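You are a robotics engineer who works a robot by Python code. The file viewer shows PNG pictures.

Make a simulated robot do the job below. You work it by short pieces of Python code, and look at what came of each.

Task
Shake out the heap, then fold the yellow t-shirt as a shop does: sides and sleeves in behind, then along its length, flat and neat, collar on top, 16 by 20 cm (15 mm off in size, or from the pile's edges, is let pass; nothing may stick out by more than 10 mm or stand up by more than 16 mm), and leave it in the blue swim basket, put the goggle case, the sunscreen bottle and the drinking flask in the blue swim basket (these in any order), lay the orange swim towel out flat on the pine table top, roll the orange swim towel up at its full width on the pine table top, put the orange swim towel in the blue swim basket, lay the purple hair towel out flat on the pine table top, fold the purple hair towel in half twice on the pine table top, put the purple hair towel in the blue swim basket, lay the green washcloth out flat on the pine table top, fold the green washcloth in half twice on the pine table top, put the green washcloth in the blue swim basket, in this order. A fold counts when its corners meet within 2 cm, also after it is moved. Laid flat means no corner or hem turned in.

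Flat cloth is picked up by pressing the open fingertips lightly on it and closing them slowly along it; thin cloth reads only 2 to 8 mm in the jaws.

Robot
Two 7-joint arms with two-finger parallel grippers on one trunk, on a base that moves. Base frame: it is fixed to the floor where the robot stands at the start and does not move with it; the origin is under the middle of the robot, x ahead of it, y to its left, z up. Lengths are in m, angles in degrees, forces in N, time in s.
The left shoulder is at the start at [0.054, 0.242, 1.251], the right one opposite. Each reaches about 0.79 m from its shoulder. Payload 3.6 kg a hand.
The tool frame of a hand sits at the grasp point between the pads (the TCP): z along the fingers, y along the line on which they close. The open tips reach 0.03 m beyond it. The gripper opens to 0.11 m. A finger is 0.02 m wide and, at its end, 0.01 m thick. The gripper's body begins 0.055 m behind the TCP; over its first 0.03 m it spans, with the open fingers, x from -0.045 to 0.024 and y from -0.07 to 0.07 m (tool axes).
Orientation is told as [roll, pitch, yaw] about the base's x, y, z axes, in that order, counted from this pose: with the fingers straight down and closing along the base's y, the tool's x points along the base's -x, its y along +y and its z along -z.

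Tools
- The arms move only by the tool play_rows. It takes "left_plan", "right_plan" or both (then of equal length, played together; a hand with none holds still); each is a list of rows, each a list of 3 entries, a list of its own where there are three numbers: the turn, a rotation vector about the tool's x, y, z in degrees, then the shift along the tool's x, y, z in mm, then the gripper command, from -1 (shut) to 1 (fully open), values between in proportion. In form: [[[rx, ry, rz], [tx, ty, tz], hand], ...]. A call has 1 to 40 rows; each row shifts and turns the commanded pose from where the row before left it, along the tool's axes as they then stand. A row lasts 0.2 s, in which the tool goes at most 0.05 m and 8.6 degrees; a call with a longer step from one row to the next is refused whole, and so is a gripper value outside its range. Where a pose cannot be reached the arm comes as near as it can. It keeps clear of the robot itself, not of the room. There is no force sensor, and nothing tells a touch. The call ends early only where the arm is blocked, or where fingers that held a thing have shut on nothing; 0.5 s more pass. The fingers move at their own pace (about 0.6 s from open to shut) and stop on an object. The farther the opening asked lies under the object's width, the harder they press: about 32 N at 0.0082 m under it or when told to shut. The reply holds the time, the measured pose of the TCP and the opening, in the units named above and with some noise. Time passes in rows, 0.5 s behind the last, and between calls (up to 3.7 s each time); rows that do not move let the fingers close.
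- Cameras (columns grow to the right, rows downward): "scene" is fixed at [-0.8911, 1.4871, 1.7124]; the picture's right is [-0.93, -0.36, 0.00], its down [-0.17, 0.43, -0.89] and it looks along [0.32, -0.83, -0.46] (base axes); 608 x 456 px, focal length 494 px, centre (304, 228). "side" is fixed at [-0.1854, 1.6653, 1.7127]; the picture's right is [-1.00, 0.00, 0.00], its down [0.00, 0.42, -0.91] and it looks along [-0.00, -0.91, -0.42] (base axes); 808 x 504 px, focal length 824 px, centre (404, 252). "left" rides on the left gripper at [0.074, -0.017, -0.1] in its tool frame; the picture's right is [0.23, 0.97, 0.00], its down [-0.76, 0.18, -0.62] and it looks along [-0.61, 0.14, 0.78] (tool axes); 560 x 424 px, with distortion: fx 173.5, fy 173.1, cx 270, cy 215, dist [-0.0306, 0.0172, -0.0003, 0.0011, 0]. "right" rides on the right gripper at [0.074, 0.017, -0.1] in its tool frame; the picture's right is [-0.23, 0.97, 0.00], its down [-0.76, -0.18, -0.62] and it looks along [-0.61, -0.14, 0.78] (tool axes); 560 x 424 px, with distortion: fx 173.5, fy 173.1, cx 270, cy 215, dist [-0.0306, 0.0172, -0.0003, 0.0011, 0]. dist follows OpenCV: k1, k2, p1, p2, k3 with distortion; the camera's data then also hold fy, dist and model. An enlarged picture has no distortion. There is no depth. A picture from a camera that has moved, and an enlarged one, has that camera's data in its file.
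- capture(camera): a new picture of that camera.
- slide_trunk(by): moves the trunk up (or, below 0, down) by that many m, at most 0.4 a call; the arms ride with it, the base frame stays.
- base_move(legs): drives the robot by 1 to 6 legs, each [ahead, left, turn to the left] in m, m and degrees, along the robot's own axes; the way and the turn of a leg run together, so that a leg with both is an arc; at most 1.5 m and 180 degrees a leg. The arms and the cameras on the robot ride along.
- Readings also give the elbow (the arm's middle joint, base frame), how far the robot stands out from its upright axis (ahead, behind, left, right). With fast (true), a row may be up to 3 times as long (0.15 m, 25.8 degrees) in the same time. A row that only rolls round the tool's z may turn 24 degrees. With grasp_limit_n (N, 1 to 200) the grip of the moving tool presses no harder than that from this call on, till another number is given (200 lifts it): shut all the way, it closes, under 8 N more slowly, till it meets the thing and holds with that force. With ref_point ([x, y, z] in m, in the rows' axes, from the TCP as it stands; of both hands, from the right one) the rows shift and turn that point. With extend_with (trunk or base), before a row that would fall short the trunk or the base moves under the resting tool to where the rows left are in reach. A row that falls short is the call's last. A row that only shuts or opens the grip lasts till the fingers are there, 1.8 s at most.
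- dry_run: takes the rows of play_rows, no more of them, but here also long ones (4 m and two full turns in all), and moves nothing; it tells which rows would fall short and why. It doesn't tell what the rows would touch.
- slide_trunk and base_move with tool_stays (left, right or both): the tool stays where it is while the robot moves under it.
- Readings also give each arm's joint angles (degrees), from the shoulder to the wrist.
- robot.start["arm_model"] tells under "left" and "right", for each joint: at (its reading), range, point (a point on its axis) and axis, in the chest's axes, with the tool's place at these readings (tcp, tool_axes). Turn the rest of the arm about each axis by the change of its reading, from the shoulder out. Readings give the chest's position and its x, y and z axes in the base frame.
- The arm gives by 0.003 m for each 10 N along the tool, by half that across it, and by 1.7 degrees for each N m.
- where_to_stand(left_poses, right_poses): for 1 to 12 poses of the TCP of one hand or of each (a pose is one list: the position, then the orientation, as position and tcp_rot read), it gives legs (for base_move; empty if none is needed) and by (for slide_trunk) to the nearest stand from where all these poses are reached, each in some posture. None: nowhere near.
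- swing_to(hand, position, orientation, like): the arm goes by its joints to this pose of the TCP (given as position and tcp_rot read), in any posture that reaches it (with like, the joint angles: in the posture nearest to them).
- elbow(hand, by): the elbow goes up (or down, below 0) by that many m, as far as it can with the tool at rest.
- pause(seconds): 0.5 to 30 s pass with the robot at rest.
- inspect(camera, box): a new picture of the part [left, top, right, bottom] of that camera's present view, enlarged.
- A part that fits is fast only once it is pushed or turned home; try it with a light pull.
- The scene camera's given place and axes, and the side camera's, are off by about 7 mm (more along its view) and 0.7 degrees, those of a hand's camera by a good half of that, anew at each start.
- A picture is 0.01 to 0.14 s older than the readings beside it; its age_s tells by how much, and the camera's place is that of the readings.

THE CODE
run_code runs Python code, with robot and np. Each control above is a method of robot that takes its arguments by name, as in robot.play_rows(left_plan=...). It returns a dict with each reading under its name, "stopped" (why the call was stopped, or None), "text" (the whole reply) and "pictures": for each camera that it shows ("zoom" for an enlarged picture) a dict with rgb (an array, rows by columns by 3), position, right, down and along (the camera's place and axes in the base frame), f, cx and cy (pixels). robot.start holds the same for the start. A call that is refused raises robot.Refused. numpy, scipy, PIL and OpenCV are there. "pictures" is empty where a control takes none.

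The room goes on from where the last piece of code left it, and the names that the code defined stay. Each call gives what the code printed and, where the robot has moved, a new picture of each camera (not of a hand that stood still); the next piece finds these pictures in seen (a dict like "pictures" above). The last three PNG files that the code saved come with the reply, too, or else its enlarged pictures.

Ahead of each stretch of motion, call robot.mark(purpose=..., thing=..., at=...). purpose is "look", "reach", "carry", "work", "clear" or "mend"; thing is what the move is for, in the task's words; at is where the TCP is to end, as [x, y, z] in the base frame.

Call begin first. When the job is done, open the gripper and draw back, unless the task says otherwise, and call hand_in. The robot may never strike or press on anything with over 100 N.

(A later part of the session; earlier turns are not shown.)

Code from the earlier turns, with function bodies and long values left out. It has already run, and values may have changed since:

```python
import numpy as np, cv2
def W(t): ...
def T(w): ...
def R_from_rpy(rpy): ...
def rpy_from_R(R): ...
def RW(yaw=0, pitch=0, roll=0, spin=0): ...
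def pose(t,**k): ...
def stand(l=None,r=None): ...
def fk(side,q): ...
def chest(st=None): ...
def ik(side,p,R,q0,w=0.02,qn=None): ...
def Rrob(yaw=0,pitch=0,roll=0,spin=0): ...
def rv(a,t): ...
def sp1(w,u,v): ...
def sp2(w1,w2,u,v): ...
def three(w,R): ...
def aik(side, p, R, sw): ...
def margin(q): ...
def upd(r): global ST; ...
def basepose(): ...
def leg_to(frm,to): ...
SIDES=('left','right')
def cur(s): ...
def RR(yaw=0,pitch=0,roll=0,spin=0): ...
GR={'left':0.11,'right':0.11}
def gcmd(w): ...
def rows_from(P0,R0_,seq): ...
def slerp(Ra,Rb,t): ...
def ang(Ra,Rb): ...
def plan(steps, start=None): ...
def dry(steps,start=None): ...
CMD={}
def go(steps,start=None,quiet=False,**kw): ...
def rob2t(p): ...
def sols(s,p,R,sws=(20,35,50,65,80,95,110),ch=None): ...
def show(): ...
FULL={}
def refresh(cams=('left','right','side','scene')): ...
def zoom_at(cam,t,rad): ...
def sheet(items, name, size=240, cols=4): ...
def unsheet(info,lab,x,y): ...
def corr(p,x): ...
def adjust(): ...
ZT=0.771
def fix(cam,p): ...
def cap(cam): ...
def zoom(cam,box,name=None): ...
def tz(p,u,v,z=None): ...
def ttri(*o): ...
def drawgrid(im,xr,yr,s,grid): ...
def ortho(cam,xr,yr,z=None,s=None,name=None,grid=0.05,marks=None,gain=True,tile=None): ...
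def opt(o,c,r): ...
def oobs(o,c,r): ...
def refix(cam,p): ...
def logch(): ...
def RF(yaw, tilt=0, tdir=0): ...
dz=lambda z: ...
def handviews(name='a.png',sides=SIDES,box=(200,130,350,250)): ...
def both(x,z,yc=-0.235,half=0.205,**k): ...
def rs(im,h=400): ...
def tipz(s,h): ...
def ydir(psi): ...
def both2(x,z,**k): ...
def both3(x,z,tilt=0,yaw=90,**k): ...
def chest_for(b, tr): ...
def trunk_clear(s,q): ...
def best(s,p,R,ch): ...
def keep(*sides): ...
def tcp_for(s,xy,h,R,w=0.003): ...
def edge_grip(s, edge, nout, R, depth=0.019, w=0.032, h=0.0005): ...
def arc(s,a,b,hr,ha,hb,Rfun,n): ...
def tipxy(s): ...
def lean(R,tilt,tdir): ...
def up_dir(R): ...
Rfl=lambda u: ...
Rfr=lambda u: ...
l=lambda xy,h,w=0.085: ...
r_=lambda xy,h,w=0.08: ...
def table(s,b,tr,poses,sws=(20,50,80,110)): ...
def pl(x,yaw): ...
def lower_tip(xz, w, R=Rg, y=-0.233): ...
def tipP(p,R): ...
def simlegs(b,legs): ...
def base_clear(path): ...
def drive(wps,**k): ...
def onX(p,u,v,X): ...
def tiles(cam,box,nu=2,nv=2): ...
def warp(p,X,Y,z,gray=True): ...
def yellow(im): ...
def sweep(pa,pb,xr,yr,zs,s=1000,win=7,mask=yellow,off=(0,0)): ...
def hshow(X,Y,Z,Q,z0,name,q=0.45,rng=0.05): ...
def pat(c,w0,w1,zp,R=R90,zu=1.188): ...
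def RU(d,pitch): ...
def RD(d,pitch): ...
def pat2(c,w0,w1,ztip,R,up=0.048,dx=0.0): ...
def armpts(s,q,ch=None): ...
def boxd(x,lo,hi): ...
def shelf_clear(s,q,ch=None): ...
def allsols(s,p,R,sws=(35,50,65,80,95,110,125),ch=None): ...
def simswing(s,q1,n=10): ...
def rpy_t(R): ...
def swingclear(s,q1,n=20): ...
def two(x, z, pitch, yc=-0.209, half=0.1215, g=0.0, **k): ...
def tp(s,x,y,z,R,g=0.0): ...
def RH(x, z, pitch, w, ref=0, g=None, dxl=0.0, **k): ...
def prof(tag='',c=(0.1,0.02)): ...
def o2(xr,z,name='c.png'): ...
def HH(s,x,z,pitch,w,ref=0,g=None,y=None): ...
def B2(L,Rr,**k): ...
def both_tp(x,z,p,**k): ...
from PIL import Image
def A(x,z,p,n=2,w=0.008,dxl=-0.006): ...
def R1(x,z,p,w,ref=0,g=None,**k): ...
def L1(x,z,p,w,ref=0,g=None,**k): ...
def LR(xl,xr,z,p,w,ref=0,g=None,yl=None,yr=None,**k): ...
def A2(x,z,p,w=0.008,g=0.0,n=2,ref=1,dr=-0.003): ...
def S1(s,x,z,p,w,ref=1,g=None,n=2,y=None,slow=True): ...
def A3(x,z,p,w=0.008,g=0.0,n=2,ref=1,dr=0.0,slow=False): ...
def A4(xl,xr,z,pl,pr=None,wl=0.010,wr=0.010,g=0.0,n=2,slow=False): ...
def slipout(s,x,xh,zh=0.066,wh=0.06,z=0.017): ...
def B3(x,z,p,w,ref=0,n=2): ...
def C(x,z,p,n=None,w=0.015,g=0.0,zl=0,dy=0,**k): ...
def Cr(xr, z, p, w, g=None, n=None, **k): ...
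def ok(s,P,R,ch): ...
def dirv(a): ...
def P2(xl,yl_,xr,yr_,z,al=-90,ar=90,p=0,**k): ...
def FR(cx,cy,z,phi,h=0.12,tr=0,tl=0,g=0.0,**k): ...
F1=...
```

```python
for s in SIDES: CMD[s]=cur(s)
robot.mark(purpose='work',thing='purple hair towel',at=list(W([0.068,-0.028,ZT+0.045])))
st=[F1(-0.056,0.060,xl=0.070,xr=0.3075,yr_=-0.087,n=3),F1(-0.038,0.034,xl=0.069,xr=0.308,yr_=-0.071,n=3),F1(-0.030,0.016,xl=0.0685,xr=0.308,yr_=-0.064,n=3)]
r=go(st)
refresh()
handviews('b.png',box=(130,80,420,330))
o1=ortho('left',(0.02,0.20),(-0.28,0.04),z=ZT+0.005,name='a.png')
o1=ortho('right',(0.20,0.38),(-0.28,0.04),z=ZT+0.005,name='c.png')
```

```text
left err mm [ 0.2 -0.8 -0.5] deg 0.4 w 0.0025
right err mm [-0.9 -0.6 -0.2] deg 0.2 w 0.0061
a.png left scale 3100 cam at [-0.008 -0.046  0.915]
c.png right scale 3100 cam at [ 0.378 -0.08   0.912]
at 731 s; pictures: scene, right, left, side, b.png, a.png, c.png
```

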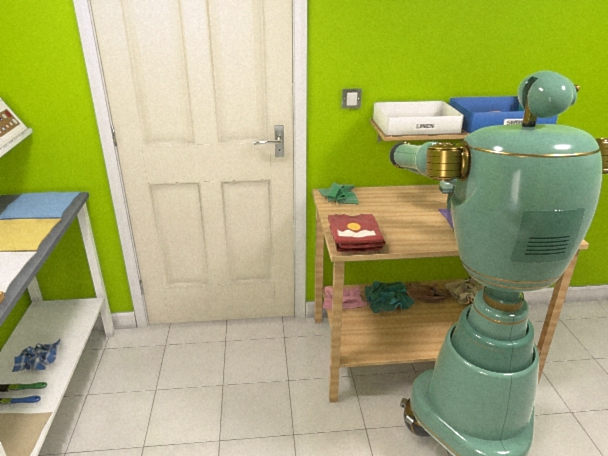

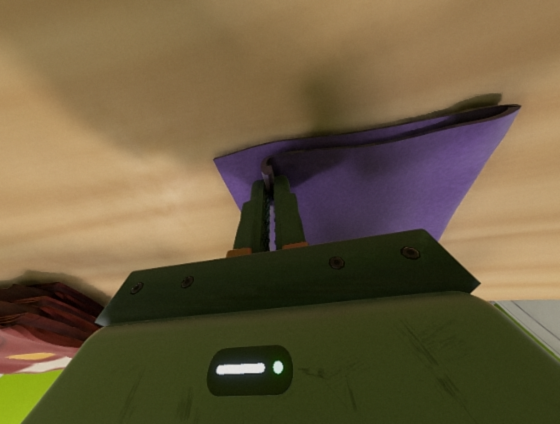

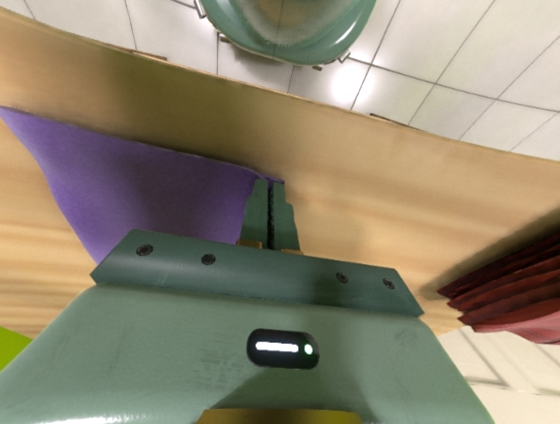

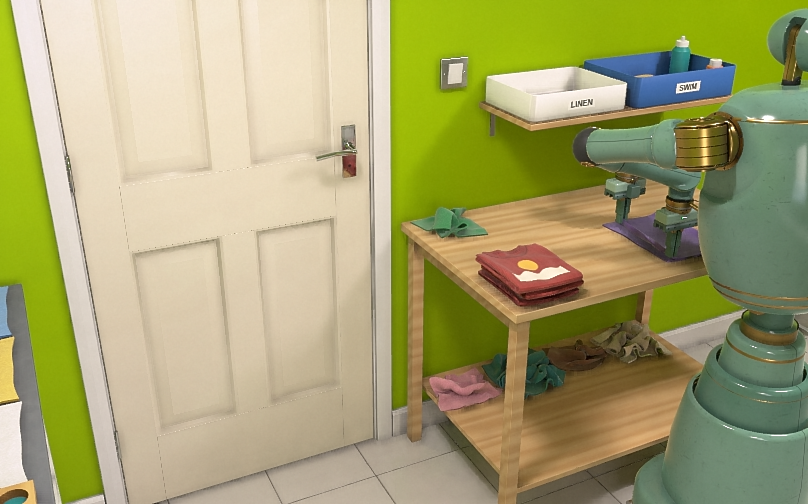

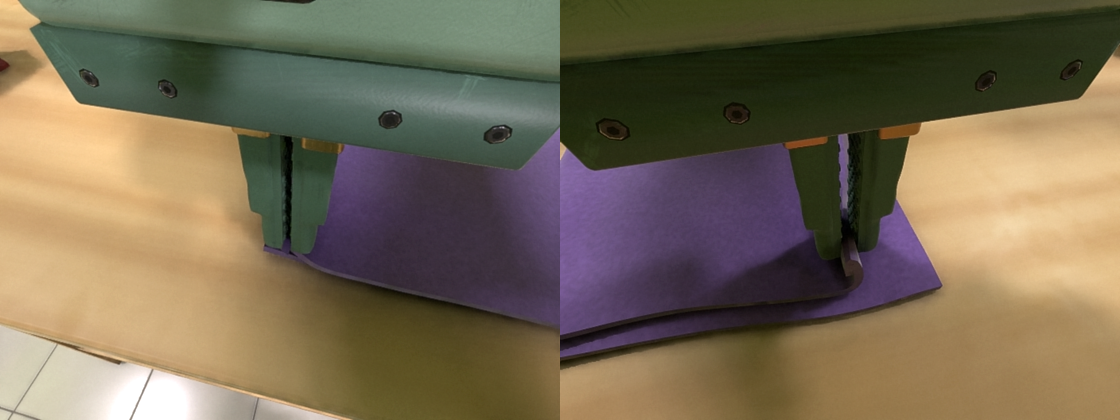

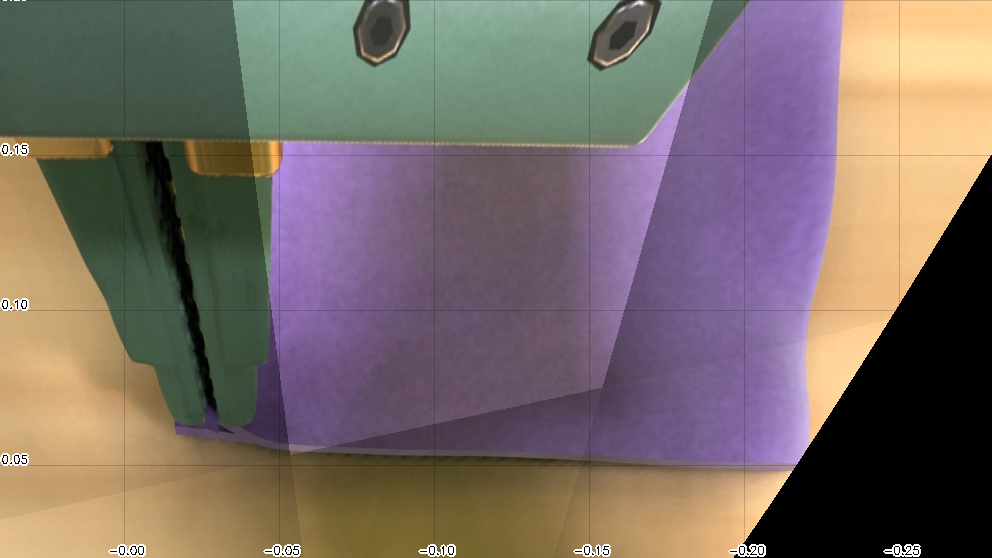

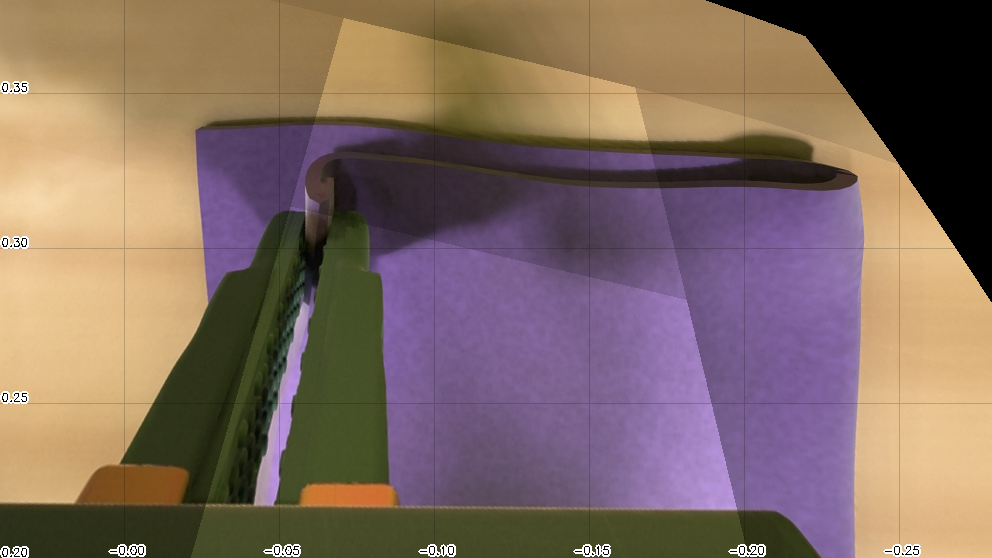

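```python
handviews('a.png',box=(235,150,305,205))
z=zoom('side',(590,170,720,270),'b.png')
```

```text
at 731 s; pictures: a.png, b.png
```

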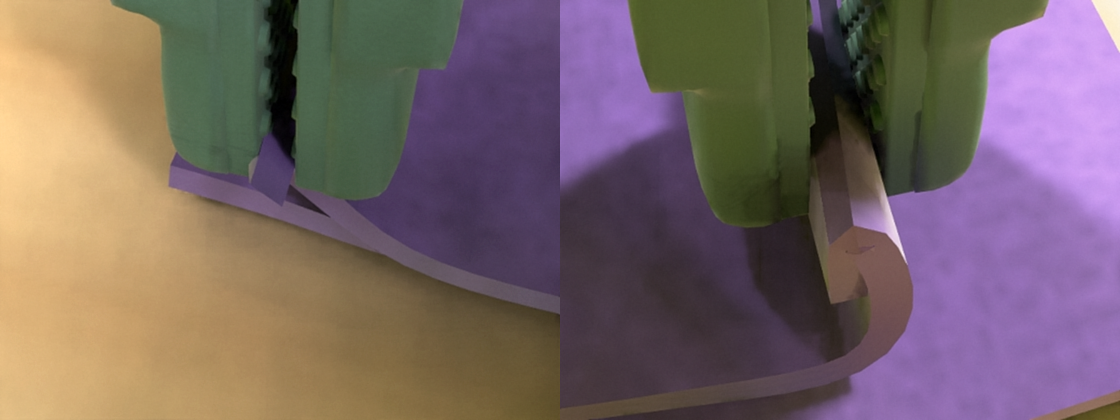

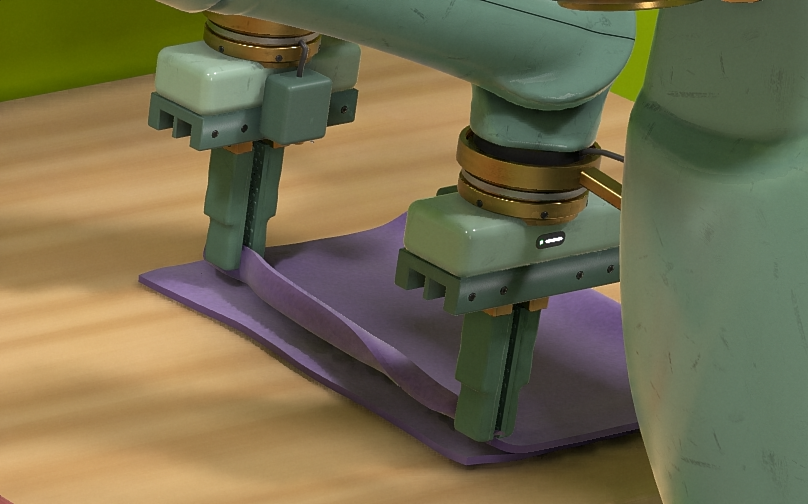

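```python
def F2(yl_,zl,gl,yr_,zr,gr,xl=0.0685,xr=0.309,**k):
    return dict(left=tp('left',xl,yl_,ZT+zl,RF(0),gl),right=tp('right',xr,yr_,ZT+zr,RF(180),gr),**k)
st=[F2(-0.027,0.0135,0.0,-0.061,0.011,0.0,n=2)]
r=go(st,start=keep())
GR['left']=0.0025;GR['right']=0.006
robot.mark(purpose='clear',thing='purple hair towel',at=list(W([0.0685,-0.012,ZT+0.045])))
st=[F2(-0.012,0.0145,0.032,-0.038,0.012,0.052,n=7,slow=True),F2(-0.012,0.0145,0.032,-0.038,0.012,0.052,n=1)]
r=go(st,start=keep())
handviews('a.png',box=(200,130,350,250))
z=zoom('side',(590,170,720,270),'b.png')
```

```text
left err mm [ 0.1 -1.1 -0.2] deg 0.4 w 0.0025
right err mm [-1.2 -1.3  0.3] deg 0.3 w 0.0061
left err mm [-0.4 -1.3 -1.1] deg 0.2 w 0.0324
right err mm [ 0.3 -1.2  0. ] deg 0.4 w 0.0526
at 733 s; pictures: scene, right, left, side, a.png, b.png
```

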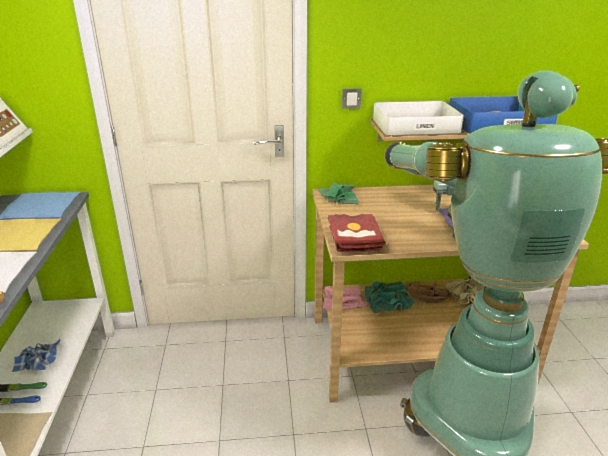

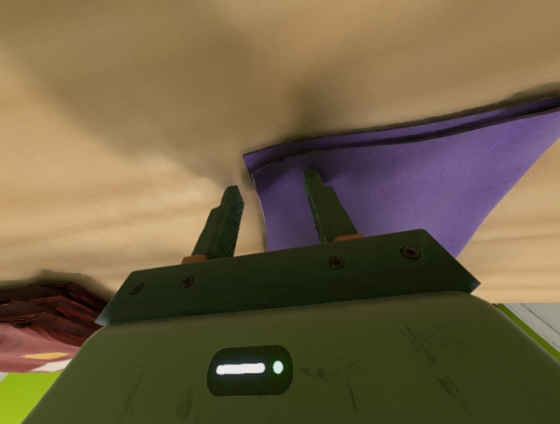

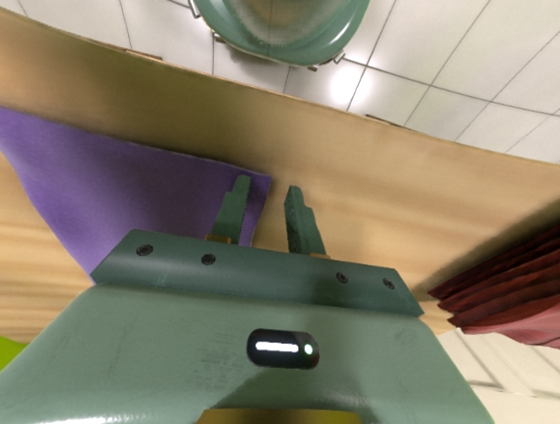

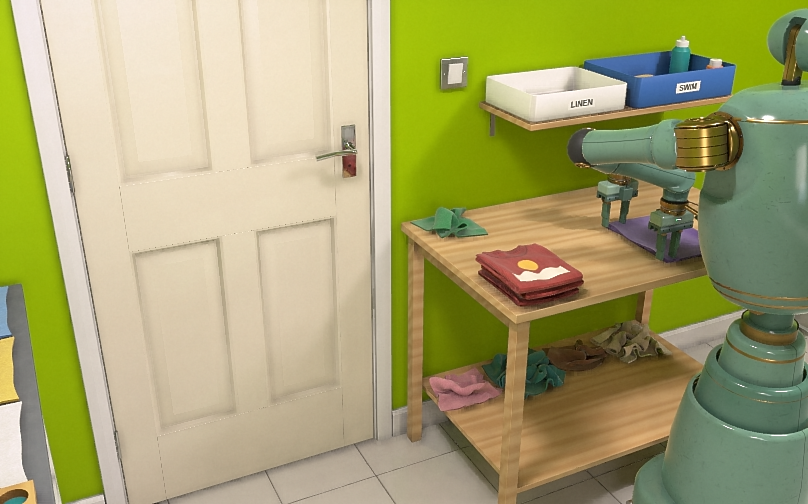

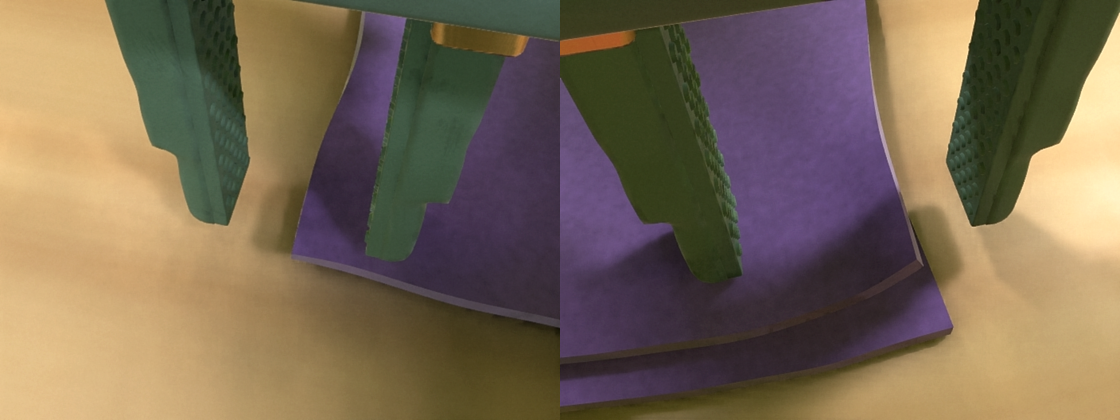

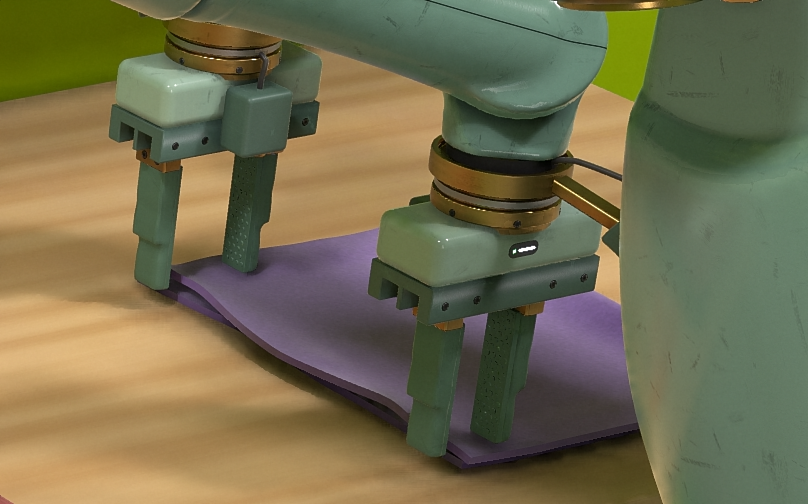

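```python
refresh()
o1=ortho('left',(0.02,0.16),(-0.26,0.02),z=ZT+0.007,name='a.png',tile=1.5)
o1=ortho('right',(0.24,0.38),(-0.28,0.02),z=ZT+0.004,name='b.png',tile=1.5)
b=basepose()
for cz in (1.20,1.15,1.11):
    ch=chest_for(b,cz)
    for s,y in (('left',-0.045),('right',-0.205)):
        out=[]
        for x,z,p in ((0.325,0.003,-10),(0.325,0.03,-10),(0.31,0.003,-15),(0.2,0.13,0),(0.09,0.015,0),(0.09,0.015,15)):
            P,R,_=HH(s,x,z,p,0.05,y=y)
            q=ok(s,P,R,ch);out.append(None if q is None else np.round(q[0] if isinstance(q,tuple) else q).astype(int).tolist())
        print(cz,s,out)
```

```text
a.png left scale 3500 cam at [-0.008 -0.028  0.913]
b.png right scale 3300 cam at [ 0.381 -0.055  0.908]
1.2 left [None, None, None, 95, 80, 65]
1.2 right [50, 80, 35, 80, 50, 35]
1.15 left [None, None, None, 95, 80, 80]
1.15 right [80, 95, 80, 80, 65, 35]
1.11 left [80, 95, 95, 110, 80, 95]
1.11 right [80, 80, 80, 80, 65, None]
at 733 s; pictures: a.png, b.png
```

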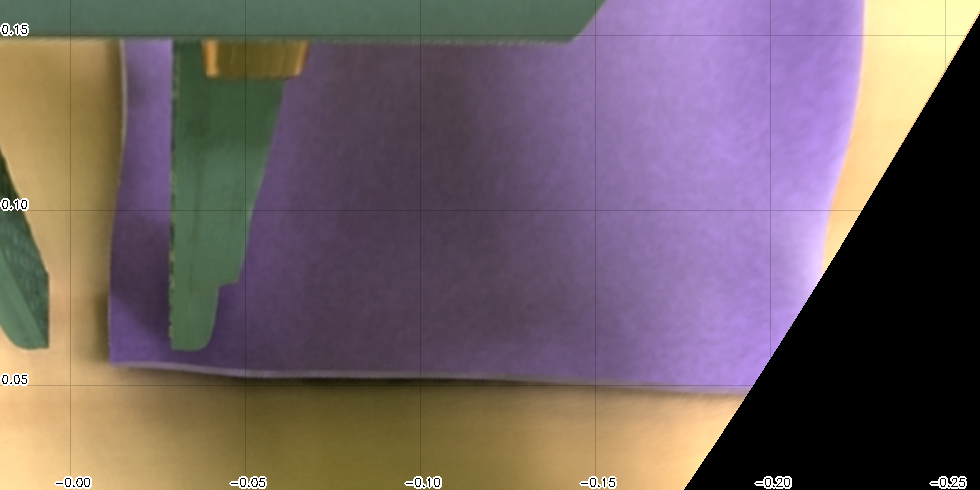

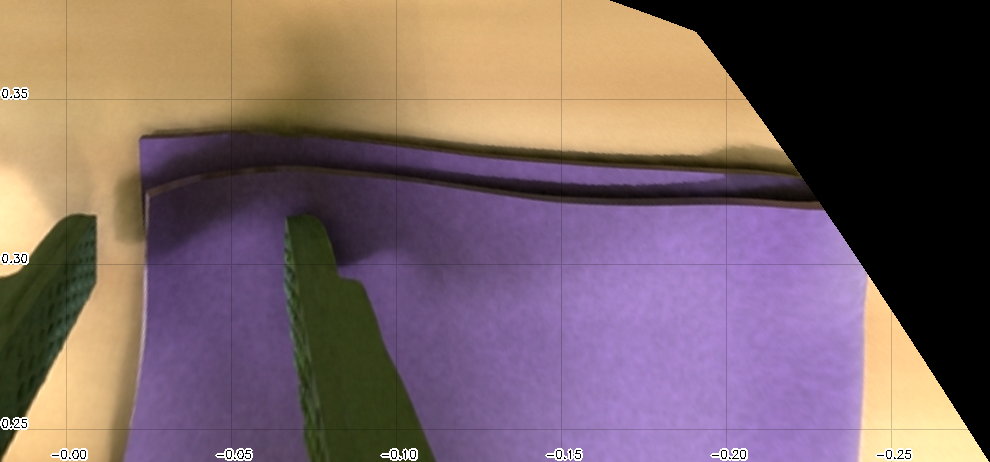

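```python
yl,yr=-0.046,-0.204
def G2(xl,xr,z,p,w,g=None,ref=0,zl=0,dyl=0,dyr=0,**k):
    return dict(left=HH('left',xl,z+zl,p,w,ref=ref,g=g,y=yl+dyl),right=HH('right',xr,z,p,w,ref=ref,g=g,y=yr+dyr),**k)
for s in SIDES: CMD[s]=cur(s)
st=[dict(left=tp('left',0.070,-0.012,ZT+0.04,RF(0),0.036),right=tp('right',0.308,-0.04,ZT+0.04,RF(180),0.052),n=2),
    dict(left=tp('left',0.11,-0.015,ZT+0.085,RF(-35),0.052),right=tp('right',0.28,-0.14,ZT+0.075,RF(140),0.052),n=5),
    G2(0.255,0.25,0.125,0,0.052,n=7)]
r=dry(st)
```

```text
dry(14 rows): every row is in reach
at 733 s; pictures: scene, side
```

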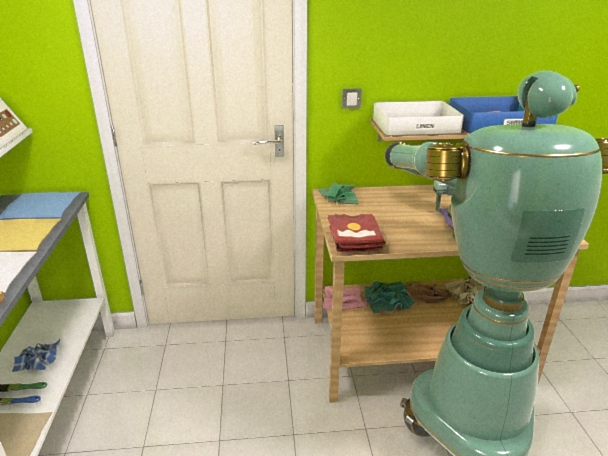

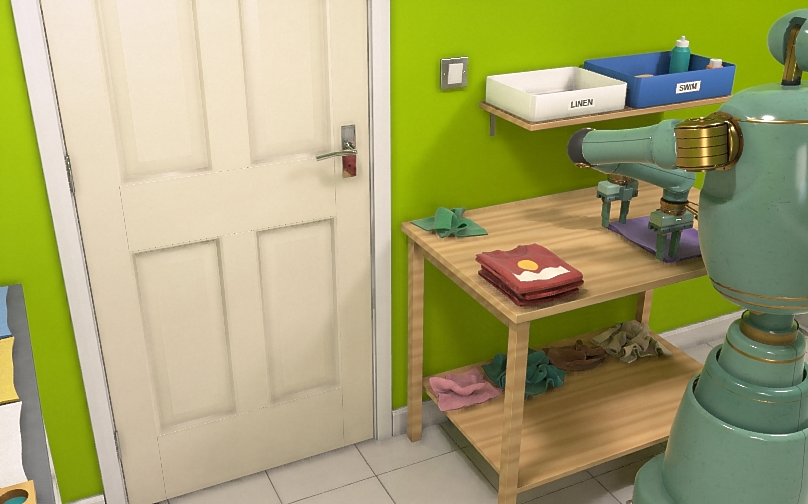

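```python
robot.mark(purpose='reach',thing='purple hair towel',at=list(W([0.32,yl,ZT+0.05])))
r=go(st)
r=upd(robot.slide_trunk(by=-0.088));show()
for s in SIDES: CMD[s]=cur(s)
refresh()
o1=ortho('left',(0.02,0.38),(-0.28,0.04),z=ZT+0.006,name='a.png',tile=1.5)
o1=ortho('right',(0.02,0.38),(-0.28,0.04),z=ZT+0.006,name='b.png',tile=1.5)
o1=ortho('side',(0.02,0.38),(-0.28,0.04),z=ZT+0.006,name='c.png')
```

```text
left err mm [0.5 0.5 0.6] deg 0.1 w 0.0526
right err mm [-0.5 -0.4 -0.5] deg 0.6 w 0.0526
t 738.5 base [-0.2582 -0.0429 -0.05  ] chest [-0.1785 -0.0424  1.111 ] pitch 12.9 [-0.225, 0.538]
left [ 0.2543 -0.0459  0.8438] z [ 0.  0. -1.] y [1. 0. 0.] w 0.0526 q [  94.   10.  -92.   84.  114. -104.   17.] elb [0.15 0.22 1.06]
right [ 0.2492 -0.2044  0.8367] z [ 0.  0. -1.] y [-1.   -0.01 -0.  ] w 0.0526 q [  91.   37.  -89.  102.  112. -104.    7.] elb [ 0.1  -0.45  1.05]
a.png left scale 2200 cam at [0.237 0.031 0.939]
b.png right scale 2200 cam at [ 0.235 -0.275  0.934]
c.png side scale 2200 cam at [-1.401  1.478  1.715]
at 739 s; pictures: scene, right, left, side, a.png, b.png, c.png
```

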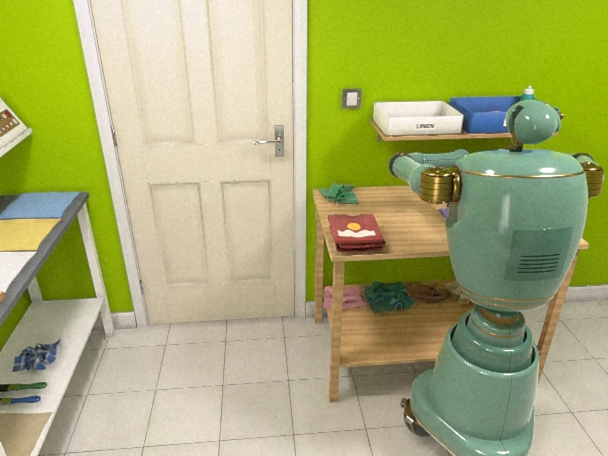

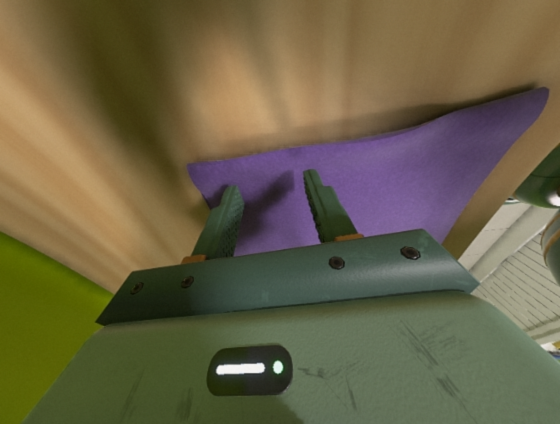

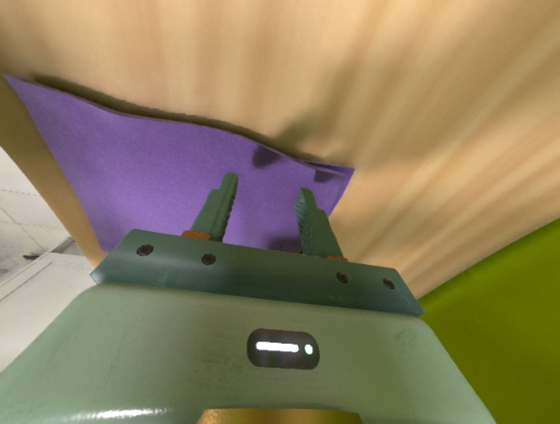

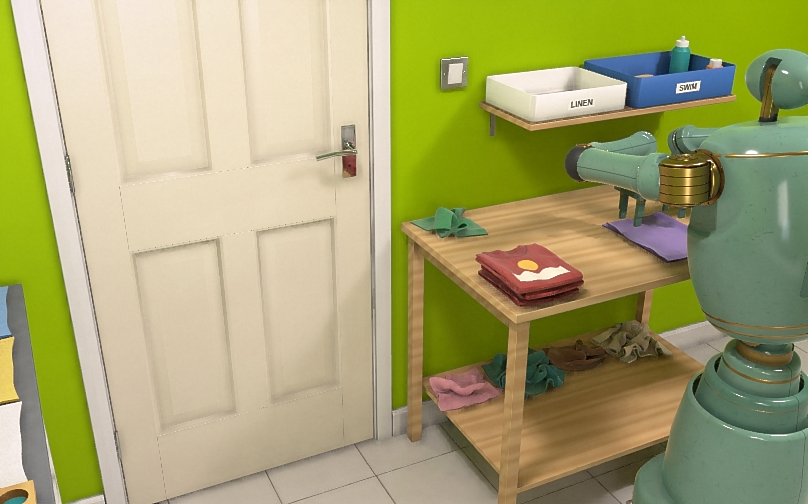

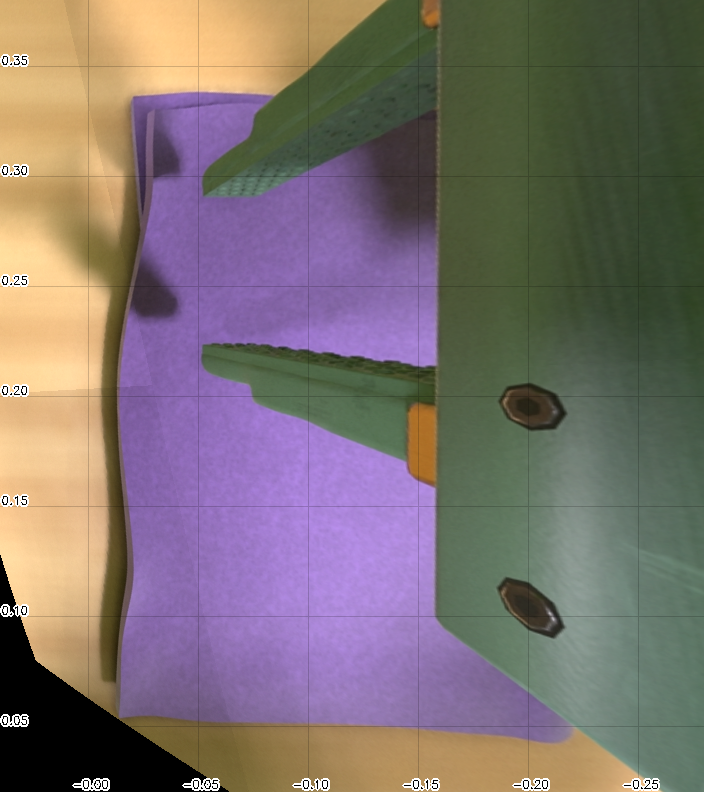

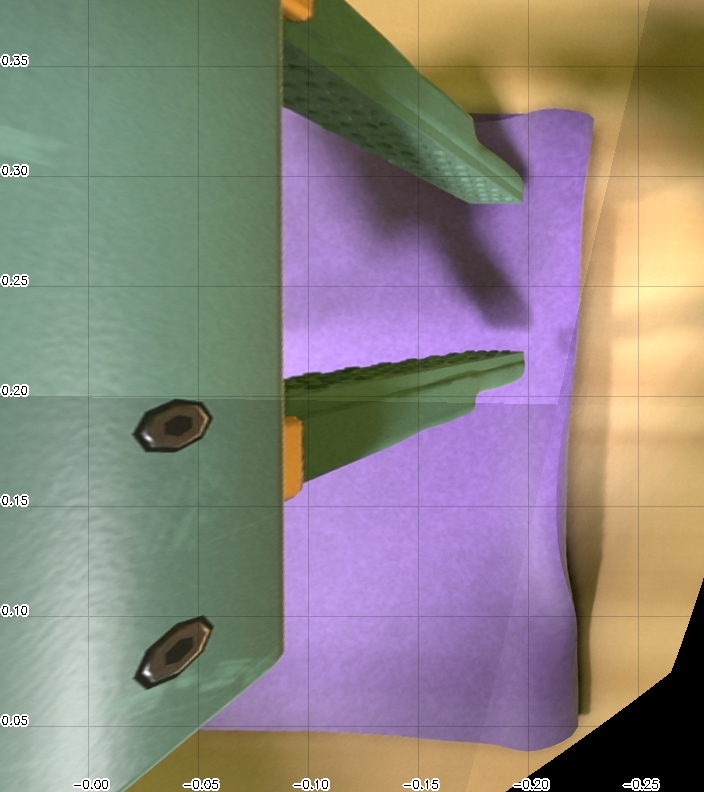

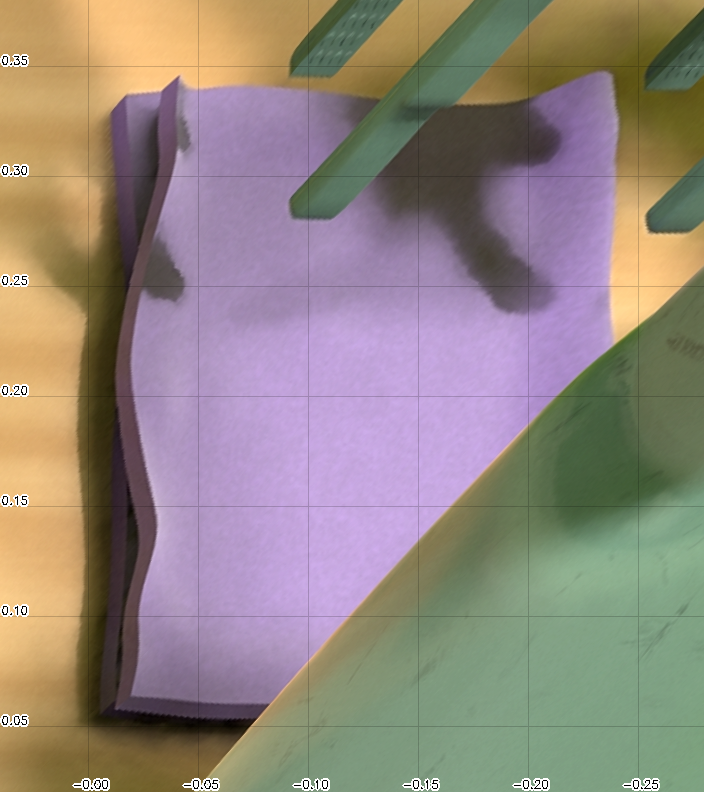

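```python
yl,yr=-0.045,-0.199
XL,XR=0.298,0.288
st=[G2(XL-0.012,XR-0.012,0.034,-4,0.052,ref=-1,n=3),G2(XL,XR,0.022,-7,0.052,ref=-1,n=2),G2(XL,XR,0.0068,-7,0.052,ref=-1,n=3)]
cl=[G2(XL,XR,0.0054,-7,0.040,ref=-1,n=2,slow=True),G2(XL,XR,0.0055,-9.5,0.030,ref=-1,n=2,slow=True),G2(XL,XR,0.0055,-10,0.015,ref=-1,n=3,slow=True),G2(XL,XR,0.0055,-10,0.012,g=0.0,ref=-1,n=2,slow=True)]
r=dry(st+cl)
if 'every row' in r['text']:
    r=go(st)
    handviews('a.png',box=(200,130,350,250))
    z=zoom('side',(580,170,700,260),'b.png')
```

```text
dry(17 rows): every row is in reach
left err mm [0.9 0.5 0.4] deg 0.4 w 0.0526
right err mm [ 0.4  0.4 -0.1] deg 0.3 w 0.0522
at 740 s; pictures: scene, right, left, side, a.png, b.png
```

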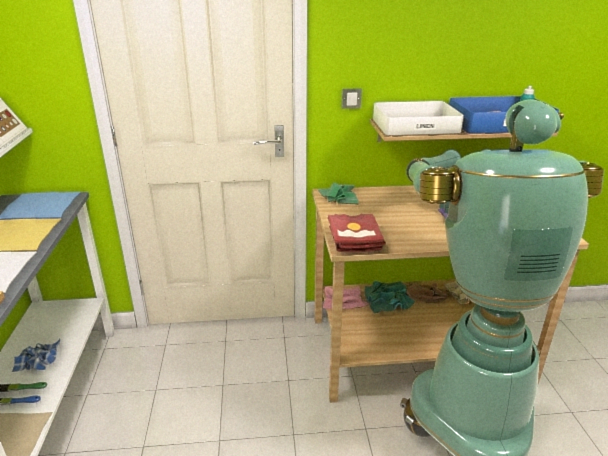

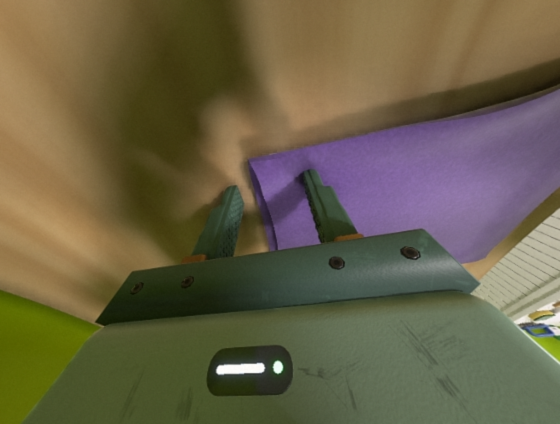

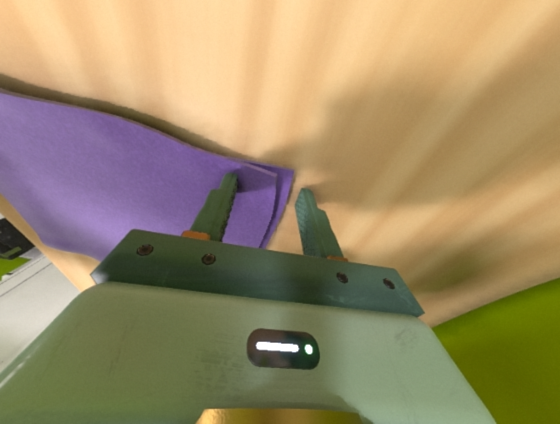

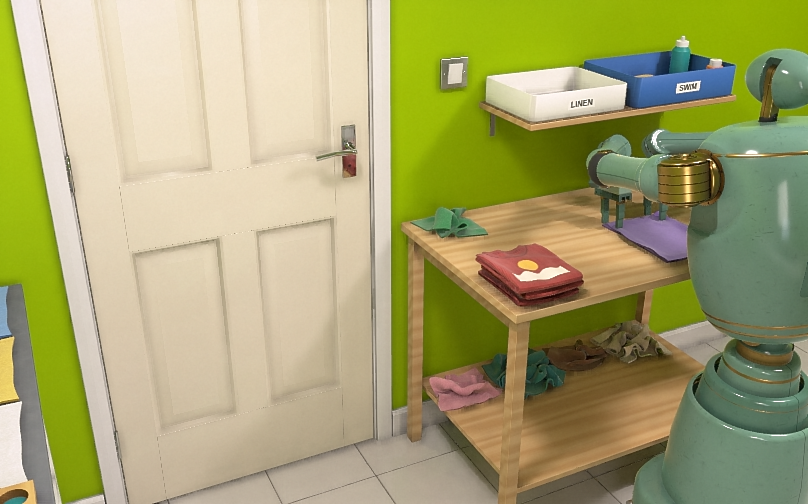

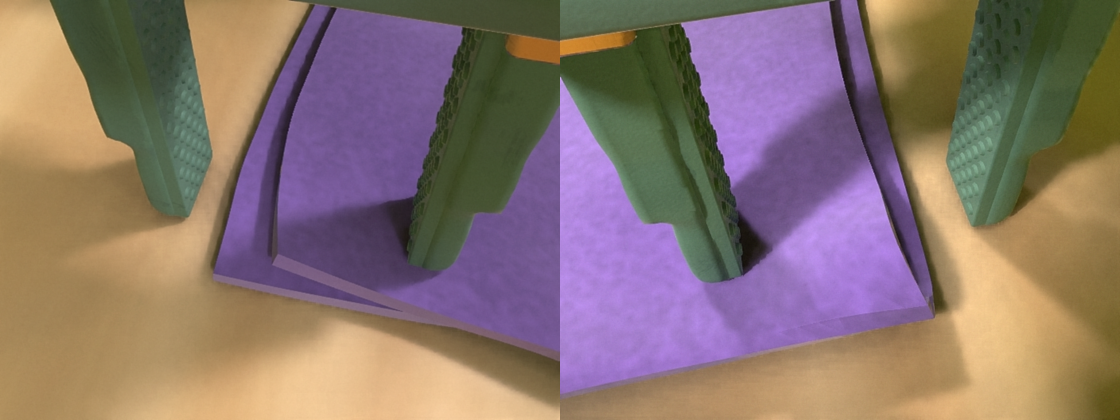

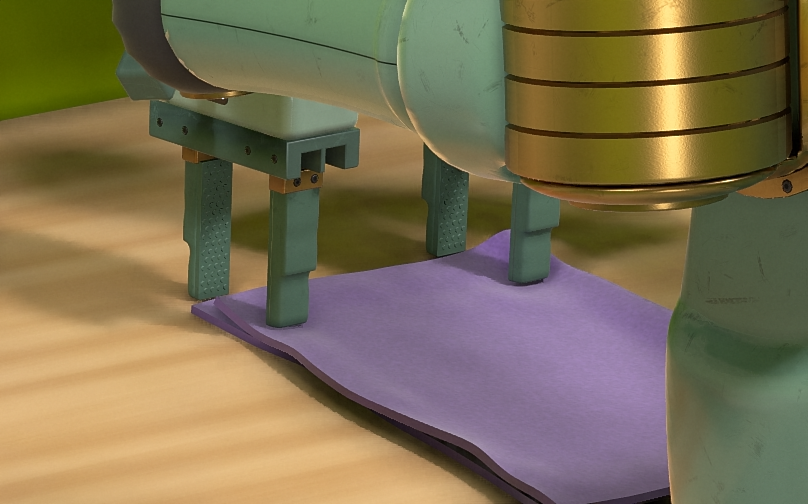

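```python
cl=[G2(XL,XR,0.0052,-7,0.048,ref=-1,n=1,slow=True),G2(XL,XR,0.0045,-7,0.040,ref=-1,n=2,slow=True),G2(XL,XR,0.0048,-9.5,0.030,ref=-1,n=2,slow=True),G2(XL,XR,0.005,-10,0.015,ref=-1,n=3,slow=True),G2(XL,XR,0.005,-10,0.012,g=0.0,ref=-1,n=2,slow=True)]
r=go(cl,start=keep())
handviews('a.png',box=(200,130,350,250))
z=zoom('side',(580,170,700,260),'b.png')
```

```text
left err mm [ 1.1 -0.4  1.7] deg 0.4 w 0.0086
right err mm [0.5 0.5 0.4] deg 0.4 w 0.0101
at 748 s; pictures: scene, right, left, side, a.png, b.png
```

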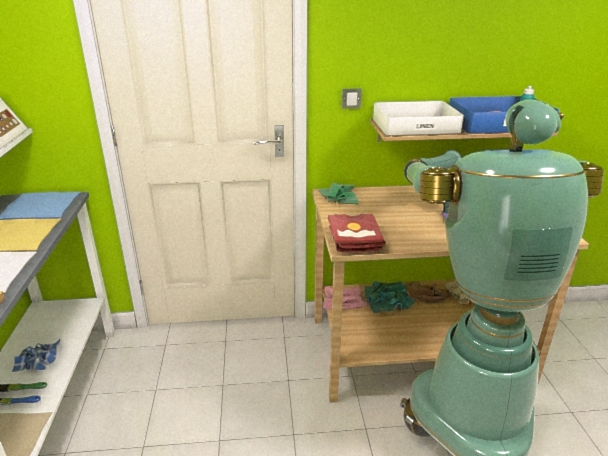

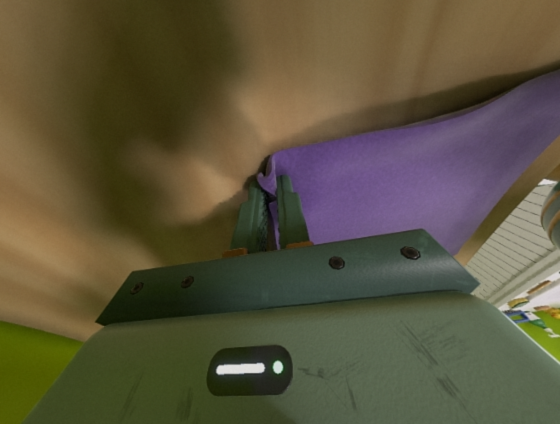

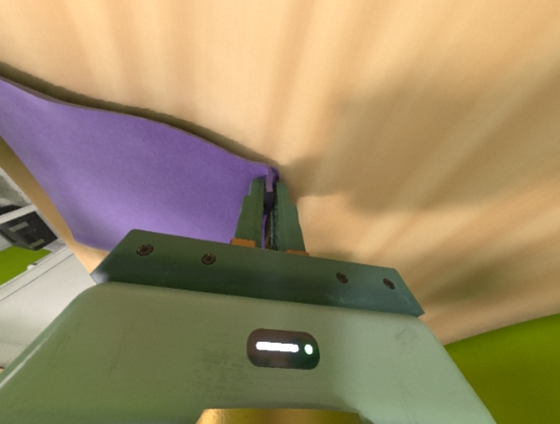

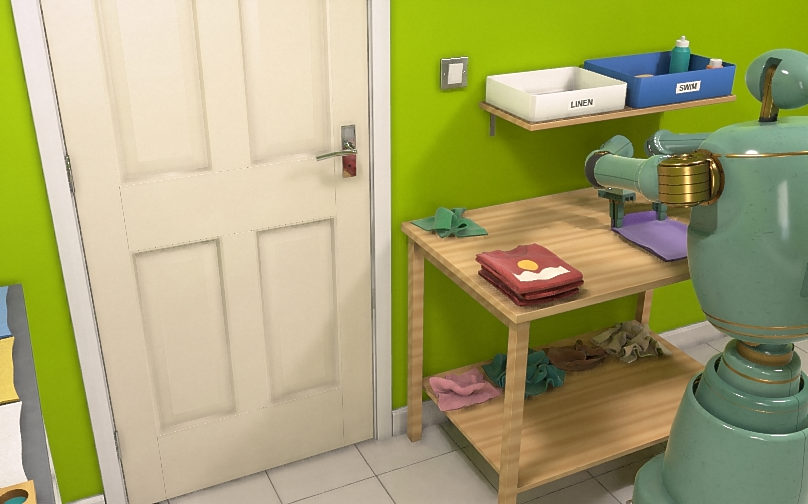

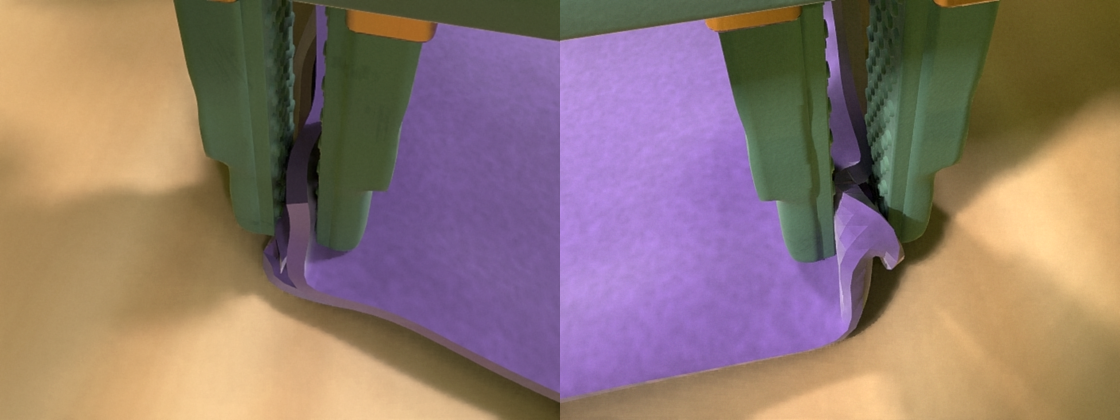

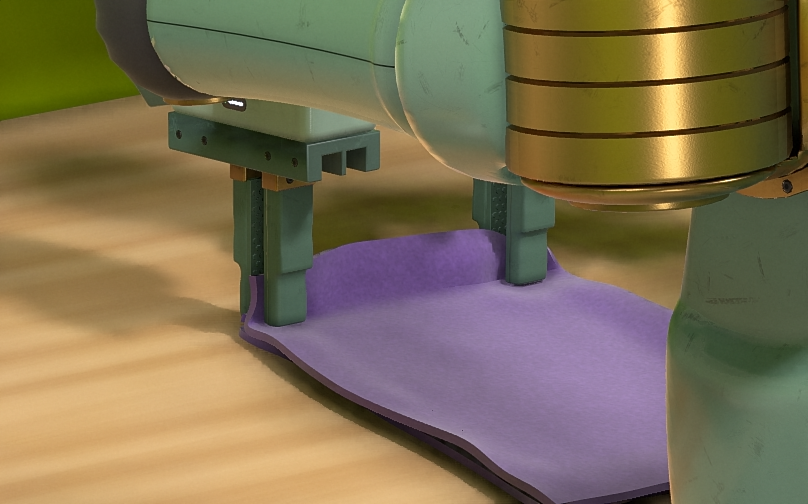

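```python
robot.mark(purpose='work',thing='purple hair towel',at=list(W([0.10,yl,ZT+0.05])))
def G3(x,z,p,dx=-0.010,**k): return G2(x,x+dx,z,p,0.009,g=0.0,ref=0,**k)
st=[G3(0.298,0.022,-8,n=2),G3(0.283,0.046,-5,n=2),G3(0.247,0.079,0,n=3),G3(0.197,0.095,3,n=3),G3(0.155,0.083,5,n=3),G3(0.128,0.060,5,n=3)]
r=dry(st+[G3(0.10,0.022,5),G3(0.08,0.022,0)],start=keep())
if 'every row' in r['text']:
    r=go(st,start=keep())
    handviews('a.png',box=(130,80,420,330))
    o1=ortho('left',(0.0,0.24),(-0.13,0.03),z=ZT+0.008,name='b.png',tile=1.5)
    o1=ortho('right',(0.0,0.24),(-0.27,-0.11),z=ZT+0.008,name='c.png',tile=1.5)
```

```text
dry(19 rows): every row is in reach
left err mm [ 0.8  0.5 -1.2] deg 0.2 w 0.0076
right err mm [-0.2  0.6 -2.3] deg 0.4 w 0.0065
b.png left scale 3300 cam at [0.1   0.032 0.956]
c.png right scale 3300 cam at [ 0.092 -0.268  0.953]
at 752 s; pictures: scene, right, left, side, a.png, b.png, c.png
```

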